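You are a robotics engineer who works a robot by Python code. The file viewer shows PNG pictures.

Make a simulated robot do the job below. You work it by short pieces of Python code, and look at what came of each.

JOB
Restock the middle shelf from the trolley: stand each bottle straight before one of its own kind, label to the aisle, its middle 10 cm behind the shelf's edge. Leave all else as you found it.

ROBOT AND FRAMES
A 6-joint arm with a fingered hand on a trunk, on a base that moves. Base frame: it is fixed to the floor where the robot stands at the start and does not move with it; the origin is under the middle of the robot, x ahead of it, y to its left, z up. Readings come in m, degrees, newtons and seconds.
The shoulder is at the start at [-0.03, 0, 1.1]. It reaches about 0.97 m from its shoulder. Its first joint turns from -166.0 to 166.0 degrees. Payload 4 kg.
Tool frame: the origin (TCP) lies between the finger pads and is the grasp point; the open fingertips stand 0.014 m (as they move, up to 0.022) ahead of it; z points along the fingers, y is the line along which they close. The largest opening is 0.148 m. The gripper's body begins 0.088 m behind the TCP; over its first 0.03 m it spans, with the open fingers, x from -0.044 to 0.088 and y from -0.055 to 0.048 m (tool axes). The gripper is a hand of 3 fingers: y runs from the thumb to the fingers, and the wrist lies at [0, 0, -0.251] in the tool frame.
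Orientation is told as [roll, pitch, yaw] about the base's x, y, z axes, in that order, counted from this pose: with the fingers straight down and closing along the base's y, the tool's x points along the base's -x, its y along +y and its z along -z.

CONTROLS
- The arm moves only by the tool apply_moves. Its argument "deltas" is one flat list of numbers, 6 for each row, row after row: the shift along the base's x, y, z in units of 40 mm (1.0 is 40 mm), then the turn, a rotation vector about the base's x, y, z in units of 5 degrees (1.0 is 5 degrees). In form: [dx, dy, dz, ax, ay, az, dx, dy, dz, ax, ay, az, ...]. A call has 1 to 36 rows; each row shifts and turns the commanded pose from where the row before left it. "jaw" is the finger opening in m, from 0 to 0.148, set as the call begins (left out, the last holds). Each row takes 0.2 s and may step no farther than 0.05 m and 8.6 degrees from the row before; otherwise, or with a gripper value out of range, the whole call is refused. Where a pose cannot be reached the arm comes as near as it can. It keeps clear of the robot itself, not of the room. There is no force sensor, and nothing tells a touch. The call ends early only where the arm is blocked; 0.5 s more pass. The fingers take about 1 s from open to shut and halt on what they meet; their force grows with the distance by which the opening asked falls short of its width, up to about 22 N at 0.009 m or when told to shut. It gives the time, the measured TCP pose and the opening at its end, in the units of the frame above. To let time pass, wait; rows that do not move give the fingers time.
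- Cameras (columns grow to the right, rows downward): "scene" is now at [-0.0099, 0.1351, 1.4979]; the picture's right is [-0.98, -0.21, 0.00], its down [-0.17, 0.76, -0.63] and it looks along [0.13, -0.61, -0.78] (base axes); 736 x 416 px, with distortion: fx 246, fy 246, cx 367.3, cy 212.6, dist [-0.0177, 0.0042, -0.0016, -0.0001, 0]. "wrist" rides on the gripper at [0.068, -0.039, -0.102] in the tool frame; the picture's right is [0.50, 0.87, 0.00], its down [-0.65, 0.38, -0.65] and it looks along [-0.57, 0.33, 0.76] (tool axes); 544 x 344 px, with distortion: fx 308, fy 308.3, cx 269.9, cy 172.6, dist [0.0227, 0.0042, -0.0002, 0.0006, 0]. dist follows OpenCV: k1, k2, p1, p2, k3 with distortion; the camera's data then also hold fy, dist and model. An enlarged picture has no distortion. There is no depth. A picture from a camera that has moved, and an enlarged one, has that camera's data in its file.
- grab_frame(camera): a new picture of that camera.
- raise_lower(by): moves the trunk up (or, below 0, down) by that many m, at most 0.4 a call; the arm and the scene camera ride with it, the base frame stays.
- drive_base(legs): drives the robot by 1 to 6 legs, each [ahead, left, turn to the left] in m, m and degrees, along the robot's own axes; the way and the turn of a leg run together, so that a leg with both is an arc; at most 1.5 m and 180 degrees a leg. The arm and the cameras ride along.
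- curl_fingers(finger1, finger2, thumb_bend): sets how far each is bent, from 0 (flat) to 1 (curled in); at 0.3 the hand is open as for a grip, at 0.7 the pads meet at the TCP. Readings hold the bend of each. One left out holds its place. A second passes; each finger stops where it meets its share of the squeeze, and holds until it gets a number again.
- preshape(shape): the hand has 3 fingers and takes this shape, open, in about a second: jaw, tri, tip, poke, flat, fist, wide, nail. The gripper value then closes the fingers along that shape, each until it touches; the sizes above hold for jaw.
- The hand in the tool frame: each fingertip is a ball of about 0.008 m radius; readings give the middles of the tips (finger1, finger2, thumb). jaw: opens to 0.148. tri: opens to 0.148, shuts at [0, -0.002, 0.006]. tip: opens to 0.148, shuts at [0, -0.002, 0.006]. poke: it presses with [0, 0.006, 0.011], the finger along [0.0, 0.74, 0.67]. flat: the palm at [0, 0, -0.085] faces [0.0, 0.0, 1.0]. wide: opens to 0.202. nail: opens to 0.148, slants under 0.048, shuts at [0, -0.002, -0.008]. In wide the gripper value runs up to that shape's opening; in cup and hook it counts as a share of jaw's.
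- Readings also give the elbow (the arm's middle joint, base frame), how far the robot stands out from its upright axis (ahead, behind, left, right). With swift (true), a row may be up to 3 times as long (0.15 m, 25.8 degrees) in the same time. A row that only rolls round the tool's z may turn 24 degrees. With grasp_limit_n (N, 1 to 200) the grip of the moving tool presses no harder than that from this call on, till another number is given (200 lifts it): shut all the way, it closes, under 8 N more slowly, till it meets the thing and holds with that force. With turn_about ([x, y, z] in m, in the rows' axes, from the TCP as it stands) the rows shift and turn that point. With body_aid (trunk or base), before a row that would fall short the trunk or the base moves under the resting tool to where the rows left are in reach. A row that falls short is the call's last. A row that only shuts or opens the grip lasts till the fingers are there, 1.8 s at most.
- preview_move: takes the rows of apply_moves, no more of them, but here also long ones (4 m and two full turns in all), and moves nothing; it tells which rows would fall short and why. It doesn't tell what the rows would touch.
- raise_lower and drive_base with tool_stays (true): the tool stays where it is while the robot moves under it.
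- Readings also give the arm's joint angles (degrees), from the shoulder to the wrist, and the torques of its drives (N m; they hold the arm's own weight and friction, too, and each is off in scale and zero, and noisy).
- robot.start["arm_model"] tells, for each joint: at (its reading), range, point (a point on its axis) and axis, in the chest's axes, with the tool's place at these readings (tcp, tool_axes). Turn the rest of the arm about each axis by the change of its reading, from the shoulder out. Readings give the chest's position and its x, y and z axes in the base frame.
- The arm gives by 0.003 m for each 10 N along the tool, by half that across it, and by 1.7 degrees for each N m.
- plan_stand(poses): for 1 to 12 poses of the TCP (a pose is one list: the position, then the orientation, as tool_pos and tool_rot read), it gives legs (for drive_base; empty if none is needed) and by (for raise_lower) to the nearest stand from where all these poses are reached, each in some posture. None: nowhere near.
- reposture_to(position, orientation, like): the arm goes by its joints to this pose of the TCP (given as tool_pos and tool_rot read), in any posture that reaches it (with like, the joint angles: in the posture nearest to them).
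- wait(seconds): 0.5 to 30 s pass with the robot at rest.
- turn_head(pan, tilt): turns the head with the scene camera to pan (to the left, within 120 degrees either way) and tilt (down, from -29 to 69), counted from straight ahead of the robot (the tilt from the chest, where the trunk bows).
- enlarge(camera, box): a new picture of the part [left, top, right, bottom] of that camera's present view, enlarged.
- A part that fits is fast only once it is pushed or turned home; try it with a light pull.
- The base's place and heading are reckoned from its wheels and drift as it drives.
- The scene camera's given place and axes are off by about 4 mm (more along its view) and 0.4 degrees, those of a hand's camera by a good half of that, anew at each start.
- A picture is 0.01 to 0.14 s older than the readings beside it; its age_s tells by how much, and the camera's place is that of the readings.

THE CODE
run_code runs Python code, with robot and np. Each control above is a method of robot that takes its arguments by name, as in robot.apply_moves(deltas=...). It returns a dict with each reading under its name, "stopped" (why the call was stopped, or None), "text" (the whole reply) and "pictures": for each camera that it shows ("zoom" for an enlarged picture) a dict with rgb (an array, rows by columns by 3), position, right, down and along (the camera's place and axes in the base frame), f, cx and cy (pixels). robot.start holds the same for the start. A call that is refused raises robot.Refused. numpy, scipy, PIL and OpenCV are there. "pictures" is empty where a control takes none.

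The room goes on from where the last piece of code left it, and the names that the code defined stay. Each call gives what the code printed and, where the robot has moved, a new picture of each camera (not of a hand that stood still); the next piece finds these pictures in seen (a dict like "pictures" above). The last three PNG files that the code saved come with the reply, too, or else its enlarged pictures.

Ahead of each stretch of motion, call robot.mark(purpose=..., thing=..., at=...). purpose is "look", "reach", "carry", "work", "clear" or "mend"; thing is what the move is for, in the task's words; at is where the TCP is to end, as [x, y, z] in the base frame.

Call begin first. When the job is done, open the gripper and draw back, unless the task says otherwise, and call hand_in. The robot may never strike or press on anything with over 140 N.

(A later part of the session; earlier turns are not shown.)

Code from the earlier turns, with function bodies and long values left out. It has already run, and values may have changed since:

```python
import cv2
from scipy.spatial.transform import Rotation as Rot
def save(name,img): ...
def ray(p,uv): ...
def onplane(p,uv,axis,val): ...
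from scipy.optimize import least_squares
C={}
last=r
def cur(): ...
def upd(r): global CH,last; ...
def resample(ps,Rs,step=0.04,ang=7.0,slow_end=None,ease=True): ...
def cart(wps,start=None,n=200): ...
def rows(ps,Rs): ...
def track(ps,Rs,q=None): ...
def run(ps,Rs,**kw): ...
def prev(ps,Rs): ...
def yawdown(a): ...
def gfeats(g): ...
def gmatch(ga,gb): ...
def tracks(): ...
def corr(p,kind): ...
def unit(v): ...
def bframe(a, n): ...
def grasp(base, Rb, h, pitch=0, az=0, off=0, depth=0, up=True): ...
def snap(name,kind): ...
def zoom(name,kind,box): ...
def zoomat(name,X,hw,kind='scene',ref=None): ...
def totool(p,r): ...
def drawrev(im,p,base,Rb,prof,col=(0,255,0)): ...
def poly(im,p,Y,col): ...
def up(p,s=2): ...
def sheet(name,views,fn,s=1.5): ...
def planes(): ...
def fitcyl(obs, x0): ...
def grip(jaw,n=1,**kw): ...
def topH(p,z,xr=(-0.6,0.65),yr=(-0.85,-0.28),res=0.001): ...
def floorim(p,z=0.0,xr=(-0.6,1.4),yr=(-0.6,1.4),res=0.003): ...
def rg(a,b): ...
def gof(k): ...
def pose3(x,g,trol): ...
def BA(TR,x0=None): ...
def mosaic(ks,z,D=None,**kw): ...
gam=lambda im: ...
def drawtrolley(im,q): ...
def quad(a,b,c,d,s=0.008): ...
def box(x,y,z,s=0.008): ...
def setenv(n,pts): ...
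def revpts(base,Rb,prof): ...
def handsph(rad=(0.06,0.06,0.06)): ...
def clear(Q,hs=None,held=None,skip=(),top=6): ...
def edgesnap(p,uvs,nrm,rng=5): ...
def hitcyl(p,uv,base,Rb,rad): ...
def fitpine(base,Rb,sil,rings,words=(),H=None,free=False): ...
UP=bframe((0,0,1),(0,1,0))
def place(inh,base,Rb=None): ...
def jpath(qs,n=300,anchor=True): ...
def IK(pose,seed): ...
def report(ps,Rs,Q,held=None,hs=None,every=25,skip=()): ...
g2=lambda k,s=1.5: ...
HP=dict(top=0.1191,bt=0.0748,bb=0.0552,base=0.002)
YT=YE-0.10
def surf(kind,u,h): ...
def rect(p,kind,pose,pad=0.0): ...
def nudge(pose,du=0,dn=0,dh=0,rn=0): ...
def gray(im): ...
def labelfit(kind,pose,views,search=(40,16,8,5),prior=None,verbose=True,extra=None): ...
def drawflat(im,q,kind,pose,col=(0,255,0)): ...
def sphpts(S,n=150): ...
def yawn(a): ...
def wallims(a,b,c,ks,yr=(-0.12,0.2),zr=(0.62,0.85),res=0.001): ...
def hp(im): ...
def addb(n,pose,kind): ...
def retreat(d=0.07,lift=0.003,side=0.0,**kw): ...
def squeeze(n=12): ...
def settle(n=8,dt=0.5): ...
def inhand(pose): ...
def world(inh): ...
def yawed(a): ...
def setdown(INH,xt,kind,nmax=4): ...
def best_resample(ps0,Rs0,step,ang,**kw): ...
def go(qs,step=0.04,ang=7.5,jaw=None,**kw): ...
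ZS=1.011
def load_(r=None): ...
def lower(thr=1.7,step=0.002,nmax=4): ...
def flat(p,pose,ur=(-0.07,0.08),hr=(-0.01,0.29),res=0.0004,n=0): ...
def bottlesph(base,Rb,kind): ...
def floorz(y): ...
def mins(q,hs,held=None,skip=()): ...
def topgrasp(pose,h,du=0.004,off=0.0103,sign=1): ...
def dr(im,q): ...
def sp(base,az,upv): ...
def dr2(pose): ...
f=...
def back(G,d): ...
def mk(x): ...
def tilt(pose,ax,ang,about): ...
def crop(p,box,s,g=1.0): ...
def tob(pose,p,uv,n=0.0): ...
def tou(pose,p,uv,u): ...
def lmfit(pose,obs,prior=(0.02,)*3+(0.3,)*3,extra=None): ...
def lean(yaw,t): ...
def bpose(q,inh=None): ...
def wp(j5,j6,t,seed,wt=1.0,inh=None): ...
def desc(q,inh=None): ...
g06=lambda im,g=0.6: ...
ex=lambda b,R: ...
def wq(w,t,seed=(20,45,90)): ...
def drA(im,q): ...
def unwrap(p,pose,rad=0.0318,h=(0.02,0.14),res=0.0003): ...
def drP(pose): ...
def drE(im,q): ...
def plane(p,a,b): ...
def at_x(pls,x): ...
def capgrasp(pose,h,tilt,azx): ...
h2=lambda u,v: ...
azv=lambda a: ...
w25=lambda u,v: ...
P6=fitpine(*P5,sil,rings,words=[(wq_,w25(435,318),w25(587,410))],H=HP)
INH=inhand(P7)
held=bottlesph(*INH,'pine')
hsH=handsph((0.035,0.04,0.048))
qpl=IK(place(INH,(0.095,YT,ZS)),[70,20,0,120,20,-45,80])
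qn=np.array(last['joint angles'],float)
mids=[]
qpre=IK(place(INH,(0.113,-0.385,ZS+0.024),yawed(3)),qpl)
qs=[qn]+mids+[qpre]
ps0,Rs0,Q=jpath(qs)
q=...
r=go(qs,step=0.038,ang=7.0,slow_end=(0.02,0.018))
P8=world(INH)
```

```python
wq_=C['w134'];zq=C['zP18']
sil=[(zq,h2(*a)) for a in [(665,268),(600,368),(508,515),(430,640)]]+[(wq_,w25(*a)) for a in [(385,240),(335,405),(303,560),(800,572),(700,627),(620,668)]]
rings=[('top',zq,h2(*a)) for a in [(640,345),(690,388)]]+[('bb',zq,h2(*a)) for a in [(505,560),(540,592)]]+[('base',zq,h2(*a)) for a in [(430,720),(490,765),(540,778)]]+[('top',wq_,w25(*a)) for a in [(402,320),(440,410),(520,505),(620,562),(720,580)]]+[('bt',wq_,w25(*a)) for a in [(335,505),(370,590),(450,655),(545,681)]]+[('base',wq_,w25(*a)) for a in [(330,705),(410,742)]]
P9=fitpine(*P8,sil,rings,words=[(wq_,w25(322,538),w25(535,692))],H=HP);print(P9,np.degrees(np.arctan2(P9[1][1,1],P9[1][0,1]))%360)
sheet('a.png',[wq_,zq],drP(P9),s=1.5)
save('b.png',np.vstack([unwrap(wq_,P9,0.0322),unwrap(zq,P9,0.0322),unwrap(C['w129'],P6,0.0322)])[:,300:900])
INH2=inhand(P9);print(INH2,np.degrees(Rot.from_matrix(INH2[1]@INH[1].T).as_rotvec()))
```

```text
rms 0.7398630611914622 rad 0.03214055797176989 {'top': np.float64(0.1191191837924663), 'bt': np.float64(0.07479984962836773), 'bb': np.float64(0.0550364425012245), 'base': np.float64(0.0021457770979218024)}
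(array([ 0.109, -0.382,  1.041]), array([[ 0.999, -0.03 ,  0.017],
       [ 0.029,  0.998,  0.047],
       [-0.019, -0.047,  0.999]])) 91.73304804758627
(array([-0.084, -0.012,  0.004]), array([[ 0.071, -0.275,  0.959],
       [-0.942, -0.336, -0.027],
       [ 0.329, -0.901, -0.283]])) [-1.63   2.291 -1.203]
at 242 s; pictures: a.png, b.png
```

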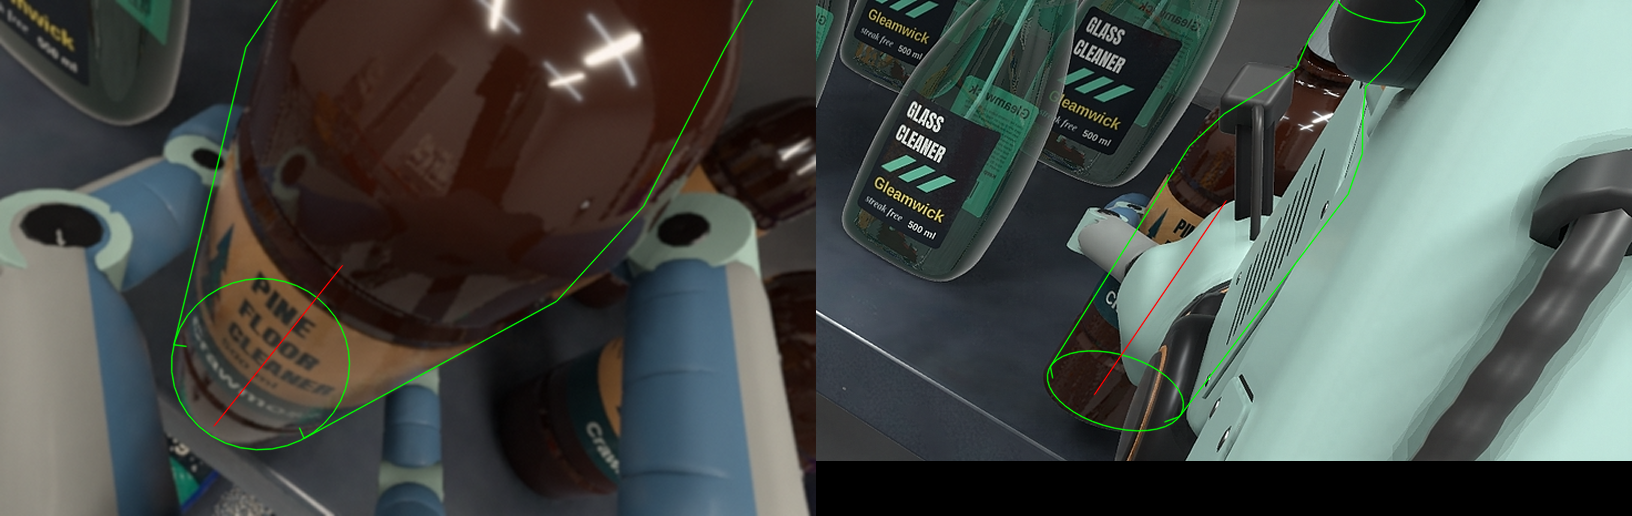

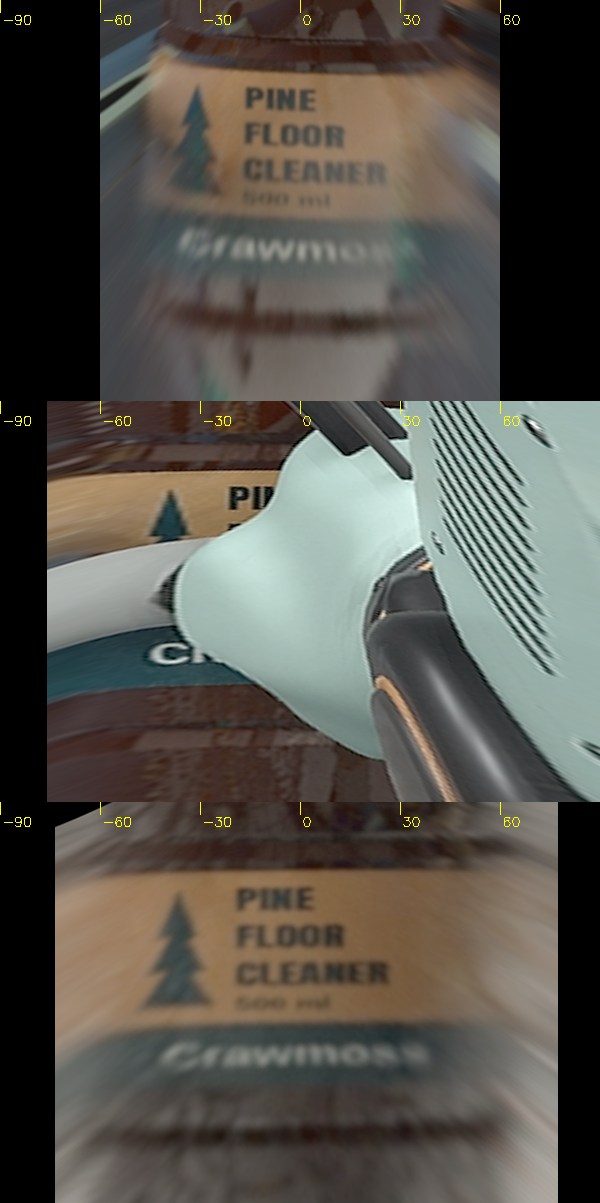

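```python
INH3=(0.6*INH2[0]+0.4*INH[0],INH2[1]);held=bottlesph(*INH3,'pine')
wps=[place(INH3,b) for b in [(0.100,-0.428,ZS+0.017),(0.095,YT,ZS+0.005)]]
ps0,Rs0=cart(wps);Qt,E=track(ps0[::10],Rs0[::10]);clear(Qt,hsH,held)
ps,Rs=resample(ps0,Rs0,step=0.02,ang=4,slow_end=(0.008,0.01))
robot.mark(purpose="carry",thing="pine floor cleaner bottle",at=[float(v) for v in wps[-1][0]-[0,0,0.005]])
r=run(ps,Rs);print(r['clock'],load_())
r=lower(thr=1.6,step=0.0025,nmax=5)
snap('w135','wrist');P10=world(INH3);print(P10,r['bend'])
zoomat('zP19',P10[0]+[0,0,0.1],75)
sheet('a.png',[C['w135'],C['zP19']],drP(P10),s=1.5)
```

```text
clear: bottle-board 3@19, fing-board 34@19, fing-pine1 36@19, hand-pine1 46@19, bottle-pine1 66@19, hand-board 72@19
err [-0.95   0.044 -1.994] [ 0.184 -0.38  -0.1  ]
243.6 (2.265712048159287, array([ 0.179, -0.912]))
244.2 [0.0869, -0.4795, 1.0942] [3.32, -19.83, -0.95, -7.96, 0.4, -1.91, 0.01] 2.0981081742849685
244.6 [0.0873, -0.4785, 1.0953] [3.72, -17.4, -1.03, -6.12, 0.37, -1.31, 0.0] 1.4563173473816644
(array([ 0.096, -0.456,  1.013]), array([[ 1.   , -0.002, -0.008],
       [ 0.002,  1.   , -0.   ],
       [ 0.008,  0.   ,  1.   ]])) [0.59, 0.55, 0.52]
at 245 s; pictures: scene, wrist, a.png
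```

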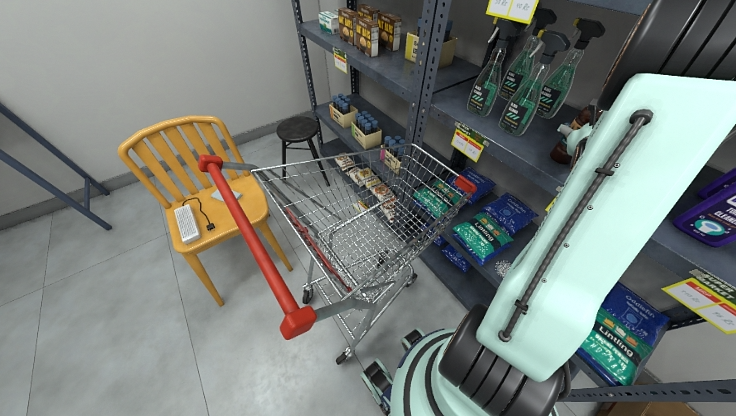

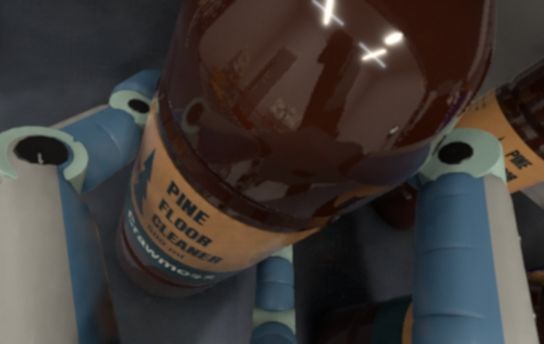

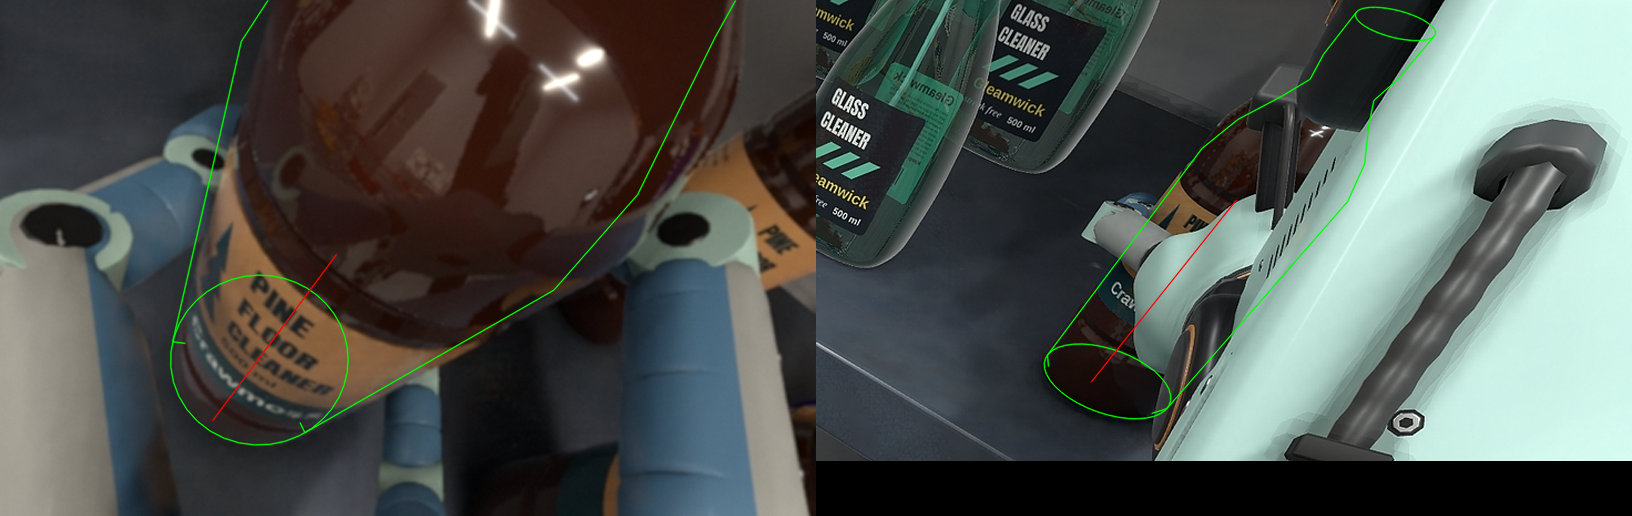

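```python
r=upd(robot.apply_moves(deltas=[0,0,-0.001/0.04,0,0,0]));print(load_())
addb('pine2',(np.array([0.0955,YT,ZS]),UP),'pine')
p0,R0c=cur();z=R0c[:,2];y=R0c[:,1]
RW=[(p0-z*0.012+y*0.004,R0c),(p0-z*0.05+y*0.004,R0c),(p0-z*0.10+y*0.004,R0c)]
ps0,Rs0=cart(RW);Qt,E=track(ps0[::10],Rs0[::10]);clear(Qt,handsph((0.068,)*3))
robot.mark(purpose="clear",thing="pine floor cleaner bottle",at=[float(v) for v in RW[-1][0]])
r=grip(0.12);print(r['clock'],r['fingertips'],load_())
snap('w136','wrist');zoomat('zP20',P10[0]+[0,0,0.1],75)
sheet('a.png',[C['w136'],C['zP20']],drP((np.array([0.0955,YT,ZS]),UP)),s=1.5)
```

```text
(0.4686329470542092, array([ 0.178, -0.914]))
clear: fing-pine2 6@1, fing-board 11@0, fing-pine1 27@5, hand-pine2 29@0, hand-pine1 42@0, fing-stock 56@0
246.5 [[0.058, 0.0331, 0.0056], [-0.0596, 0.0339, 0.0054], [-0.0005, -0.0679, 0.0063]] (1.0749210604921244, array([ 0.178, -0.914]))
at 247 s; pictures: scene, wrist, a.png
```

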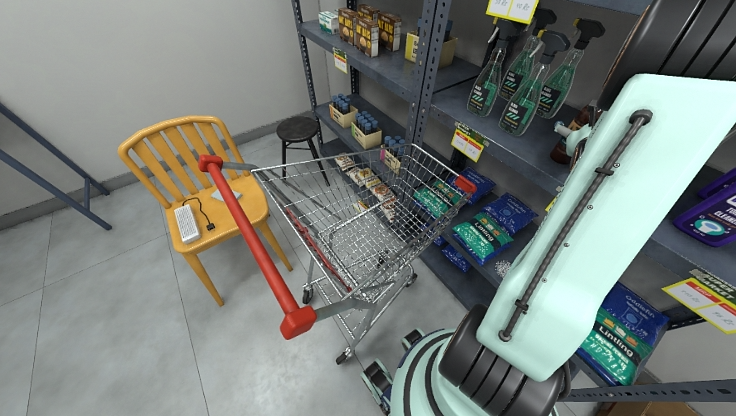

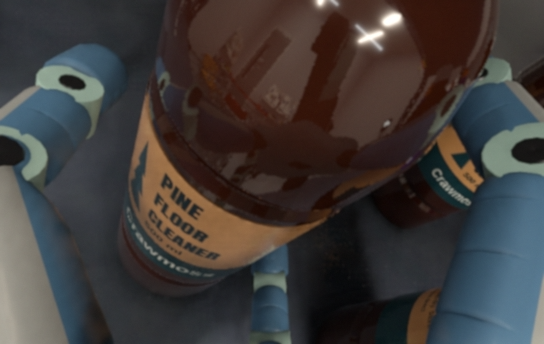

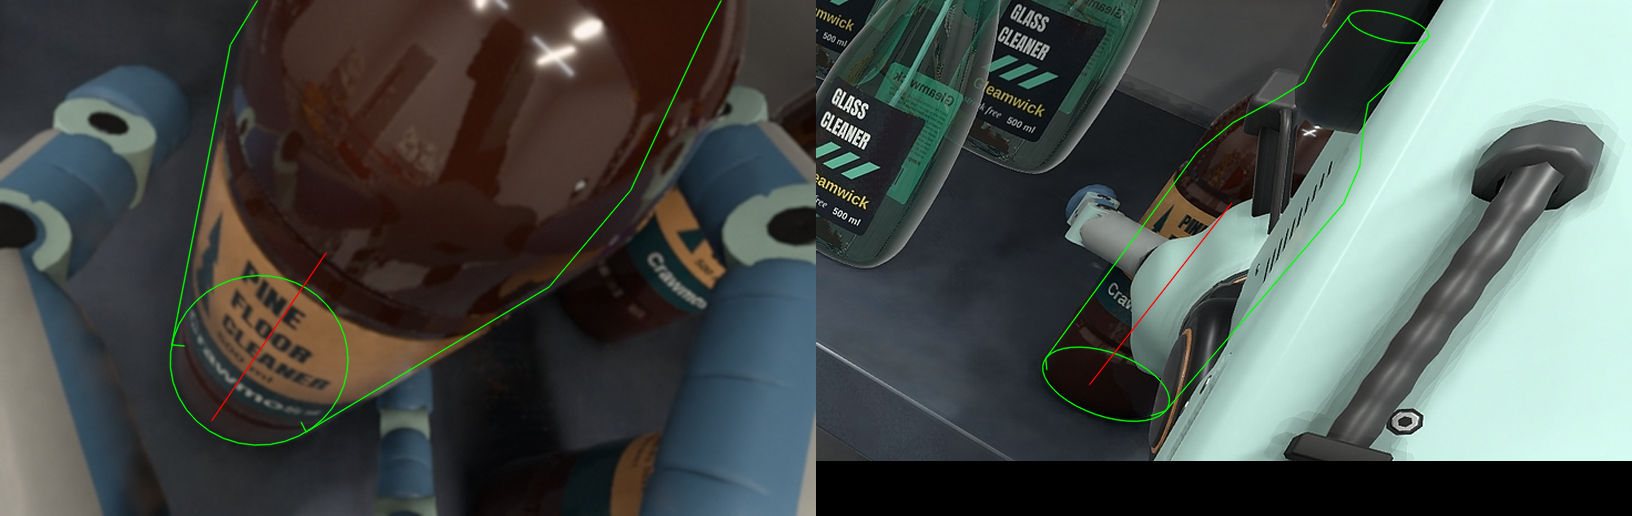

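```python
ps,Rs=resample(*cart(RW),step=0.022)
r=run(ps,Rs);print(r['clock'],r['joint angles'])
snap('w137','wrist')
PF=(np.array([0.0955,YT,ZS]),UP)
sheet('a.png',[C['w137']],drP(PF),s=2.5)
qn=np.array(last['joint angles'],float)
qs=[qn,[52,5,0,134,-4,-38,101],[30,6,0,128,0,-32,98]]
ps0,Rs0,Q=jpath(qs);report(ps0,Rs0,Q,hs=handsph((0.068,)*3),every=60)
```

```text
err [-0.222  1.916 -1.262] [-0.006  0.028 -0.196]
248.1 [79.3, 12.4, 0.0, 131.2, -17.2, -41.4, 111.0]
clear: fing-pine2 27@5, fing-pine1 32@0, fing-board 37@0, hand-pine1 110@0, hand-board 117@0, fing-glass2 117@8
[ 79.  12.   0. 131. -17. -41. 111.] [ 0.051 -0.388  1.12 ] [ 0.331 -0.9   -0.283]
[ 68.   8.   0. 133. -11. -40. 106.] [ 0.138 -0.343  1.131] [ 0.437 -0.858 -0.269]
[ 58.   6.   0. 134.  -6. -39. 102.] [ 0.215 -0.292  1.136] [ 0.542 -0.796 -0.27 ]
[ 48.   5.   0. 134.  -3. -37. 100.] [ 0.284 -0.235  1.124] [ 0.64  -0.706 -0.302]
[ 39.   5.   0. 132.  -1. -35.  99.] [ 0.351 -0.176  1.12 ] [ 0.729 -0.603 -0.323]
[ 30.   6.   0. 128.   0. -32.  98.] [ 0.414 -0.113  1.123] [ 0.806 -0.488 -0.335]
at 248 s; pictures: scene, wrist, a.png
```

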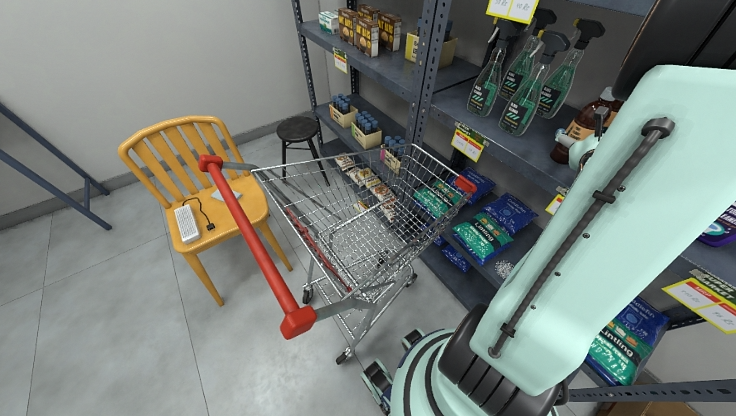

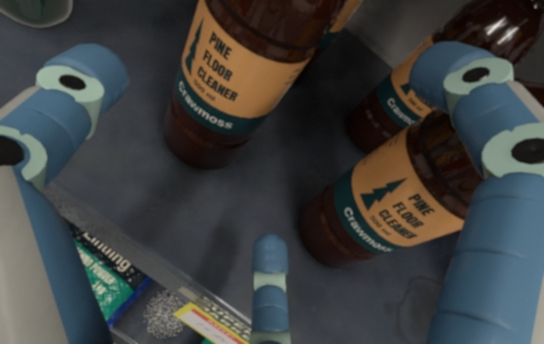

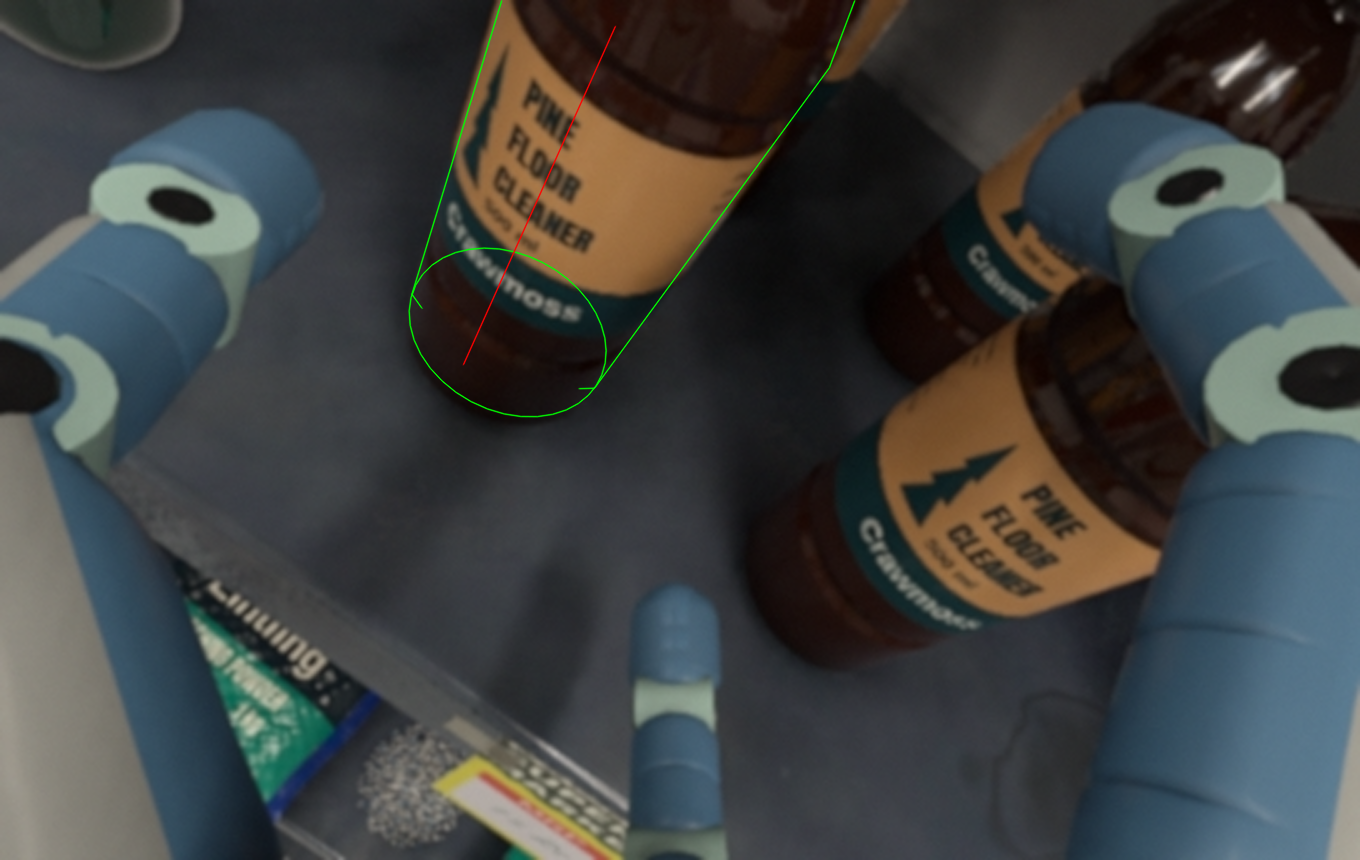

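```python
qs=[qn,[70,4,0,139,-11,-42,107],[50,2,0,138,-4,-38,101],[28,4,0,132,0,-33,98]]
ps0,Rs0,Q=jpath(qs);report(ps0,Rs0,Q,hs=handsph((0.068,)*3),every=60)
robot.mark(purpose="clear",thing="pine floor cleaner bottle",at=[float(v) for v in ps0[-1]])
r=go(qs,step=0.042,ang=7.5)
snap('sF','scene')
save('a.png',cv2.resize(C['sF']['rgb'],None,fx=2,fy=2,interpolation=cv2.INTER_CUBIC))
```

```text
clear: fing-pine1 32@0, fing-board 37@0, fing-pine2 42@1, hand-pine1 110@0, hand-board 117@0, hand-pine2 124@0
[ 79.  12.   0. 131. -17. -41. 111.] [ 0.051 -0.388  1.12 ] [ 0.331 -0.9   -0.283]
[ 69.   4.   0. 139. -11. -42. 107.] [ 0.12  -0.314  1.135] [ 0.428 -0.864 -0.263]
[ 58.   2.   0. 139.  -6. -40. 103.] [ 0.201 -0.269  1.133] [ 0.543 -0.792 -0.278]
[ 47.   2.   0. 138.  -3. -37. 101.] [ 0.274 -0.212  1.121] [ 0.648 -0.692 -0.317]
[ 37.   3.   0. 135.  -1. -35.  99.] [ 0.342 -0.151  1.116] [ 0.741 -0.58  -0.339]
[ 28.   4.   0. 132.   0. -33.  98.] [ 0.404 -0.085  1.113] [ 0.816 -0.456 -0.354]
14 in reach
err [ 1.403 -1.879  0.481] [-0.323  0.092  0.019]
251.0 [27.9, 4.1, 0.0, 131.7, 0.2, -33.0, 97.6] planned [ 28.   4.   0. 132.   0. -33.  98.] [1.97, -12.21, -1.01, -5.22, 0.01, -1.12, -0.02] [[0.0594, 0.0344, 0.0065], [-0.0596, 0.0339, 0.0054], [-0.0005, -0.0679, 0.0063]]
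at 251 s; pictures: scene, wrist, a.png
```

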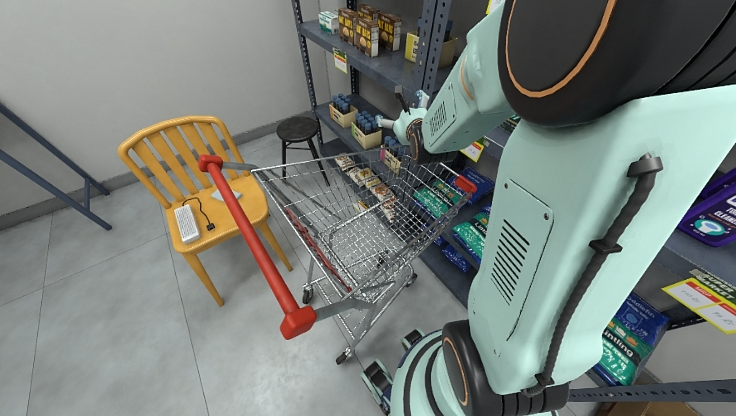

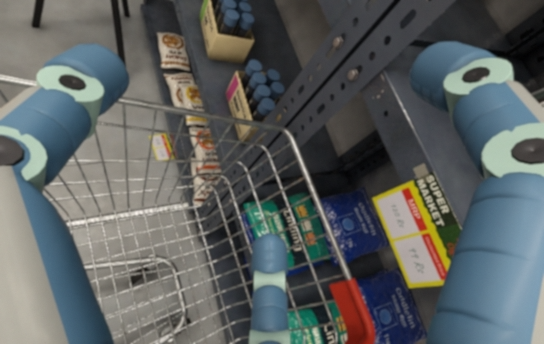

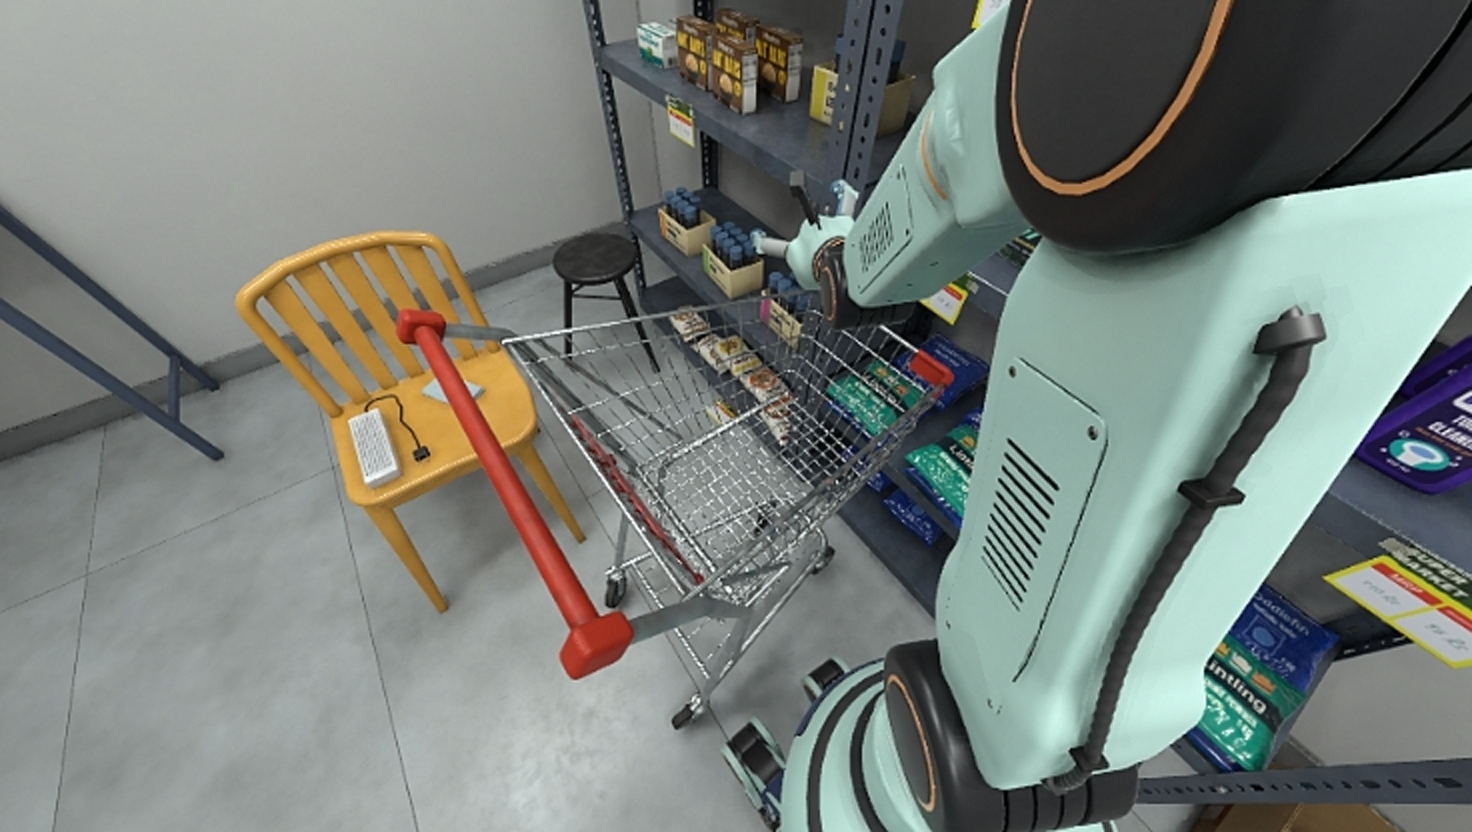

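```python
wq_=C['w137']
def fitup(b0,sil,rings,words,p):
    def un(x): return np.array([x[0],x[1],ZS]),yawed(x[2])
    def ff(x):
        b,R=un(x);o=[]
        for uv in sil:
            O,d=ray(p,uv);n=unit(np.cross([0,0,1.],d));o.append((abs((O-b)@n)-0.0322)*1e3)
        for k,uv in rings:
            X=onplane(p,uv,ZS+HP[k]) if False else (lambda O,d:O+d*(ZS+HP[k]-O[2])/d[2])(*ray(p,uv));o.append((np.linalg.norm((X-b)[:2])-0.0322)*1e3)
        u=hitcyl(p,words[0],b,R,0.0322);v=hitcyl(p,words[1],b,R,0.0322);o.append(np.degrees(np.arctan2(u[0],u[1])+np.arctan2(v[0],v[1]))/2)
        return o
    s=least_squares(ff,[*b0,0],x_scale=[0.001,0.001,1]);print(s.x.round(4),'rms',np.sqrt(np.mean(np.square(s.fun))).round(2))
W=lambda L:[w25(*a) for a in L]
print('pine2');fitup((0.095,YT),W([(490,25),(450,165),(745,195),(665,295)]),[('top',w25(*a)) for a in [(540,45),(610,115),(720,158)]]+[('bt',w25(*a)) for a in [(480,220),(550,275),(620,296)]],W([(448,208),(580,320)]),wq_)
print('pine1');fitup((-0.034,YT),W([(1000,328),(900,402),(1130,584),(1020,617)]),[('top',w25(*a)) for a in [(1020,380),(1060,470),(1130,535)]]+[('bt',w25(*a)) for a in [(880,460),(915,550),(990,612)]],W([(866,522),(980,628)]),wq_)
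for uv in [(530,740),(600,790)]:
    O,d=ray(wq_,w25(*uv));print('edge',O+d*(ZS-O[2])/d[2])
labelfit('toilet',(np.array([-0.393,-0.459,ZS]),UP),[C['w118']],prior=[0.02,0.02,0.003,0.02,0.02,0.2])
labelfit('glass',(np.array([0.274,-0.456,ZS]),UP),[C['zP18']],prior=[0.02,0.02,0.002,0.01,0.01,0.2])
zoom('zT','scene',[240,130,480,370]);save('a.png',cv2.resize(C['zT']['rgb'],None,fx=1.8,fy=1.8,interpolation=cv2.INTER_CUBIC))
zoom('zG','scene',[470,95,550,150]);save('b.png',C['zG']['rgb'])
```

```text
pine2
[ 0.094 -0.451 -1.639] rms 0.4
pine1
[-0.035 -0.453 -5.224] rms 0.65
edge [ 0.02  -0.359  1.011]
edge [-0.003 -0.359  1.011]
toilet n [53] med mm 0.14 base [-0.394 -0.459  1.01 ] up [-0.002 -0.     1.   ] normal [0.057 0.998 0.   ]
glass n [53] med mm 0.08 base [ 0.276 -0.46   1.011] up [-0.006 -0.005  1.   ] normal [0.033 0.999 0.005]
at 251 s; pictures: a.png, b.png
```

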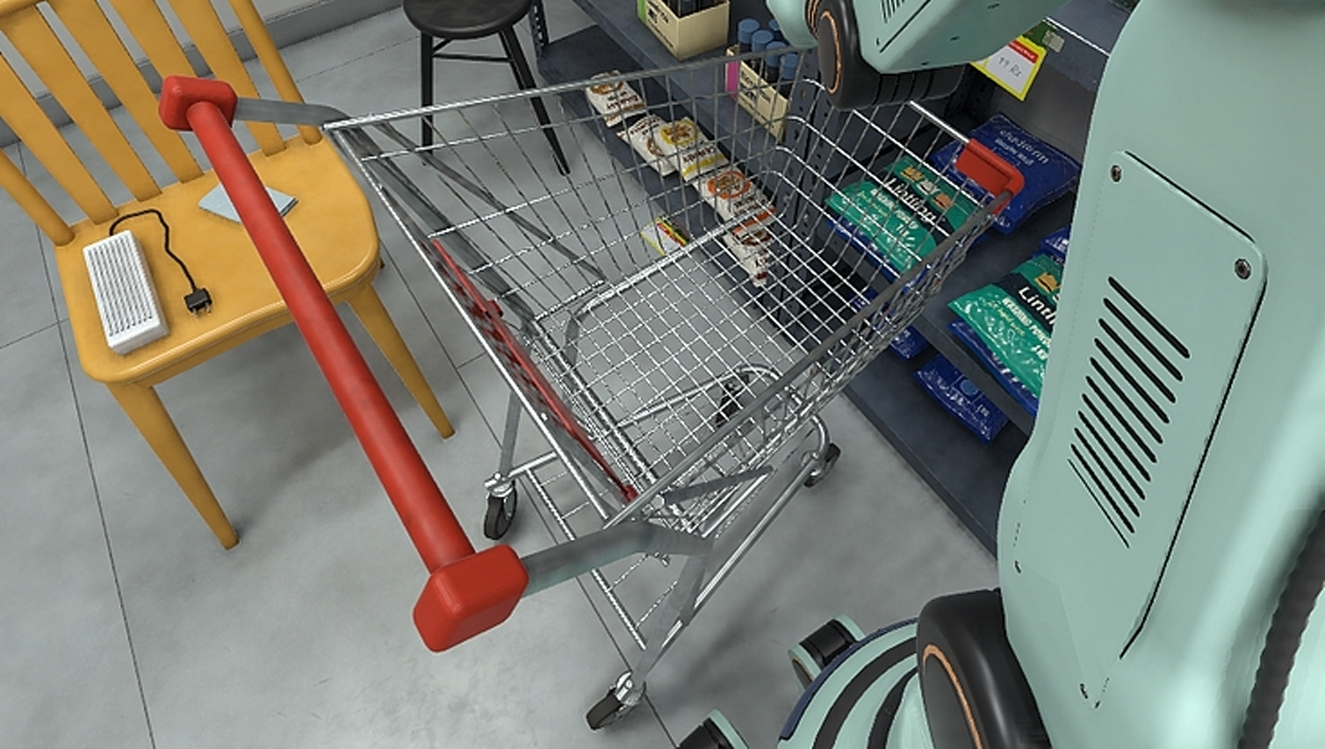

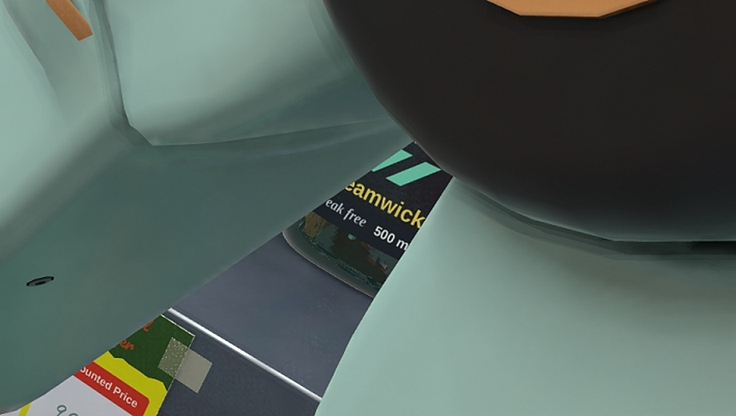

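Request:
hand_in()

```text
Handed in.
```

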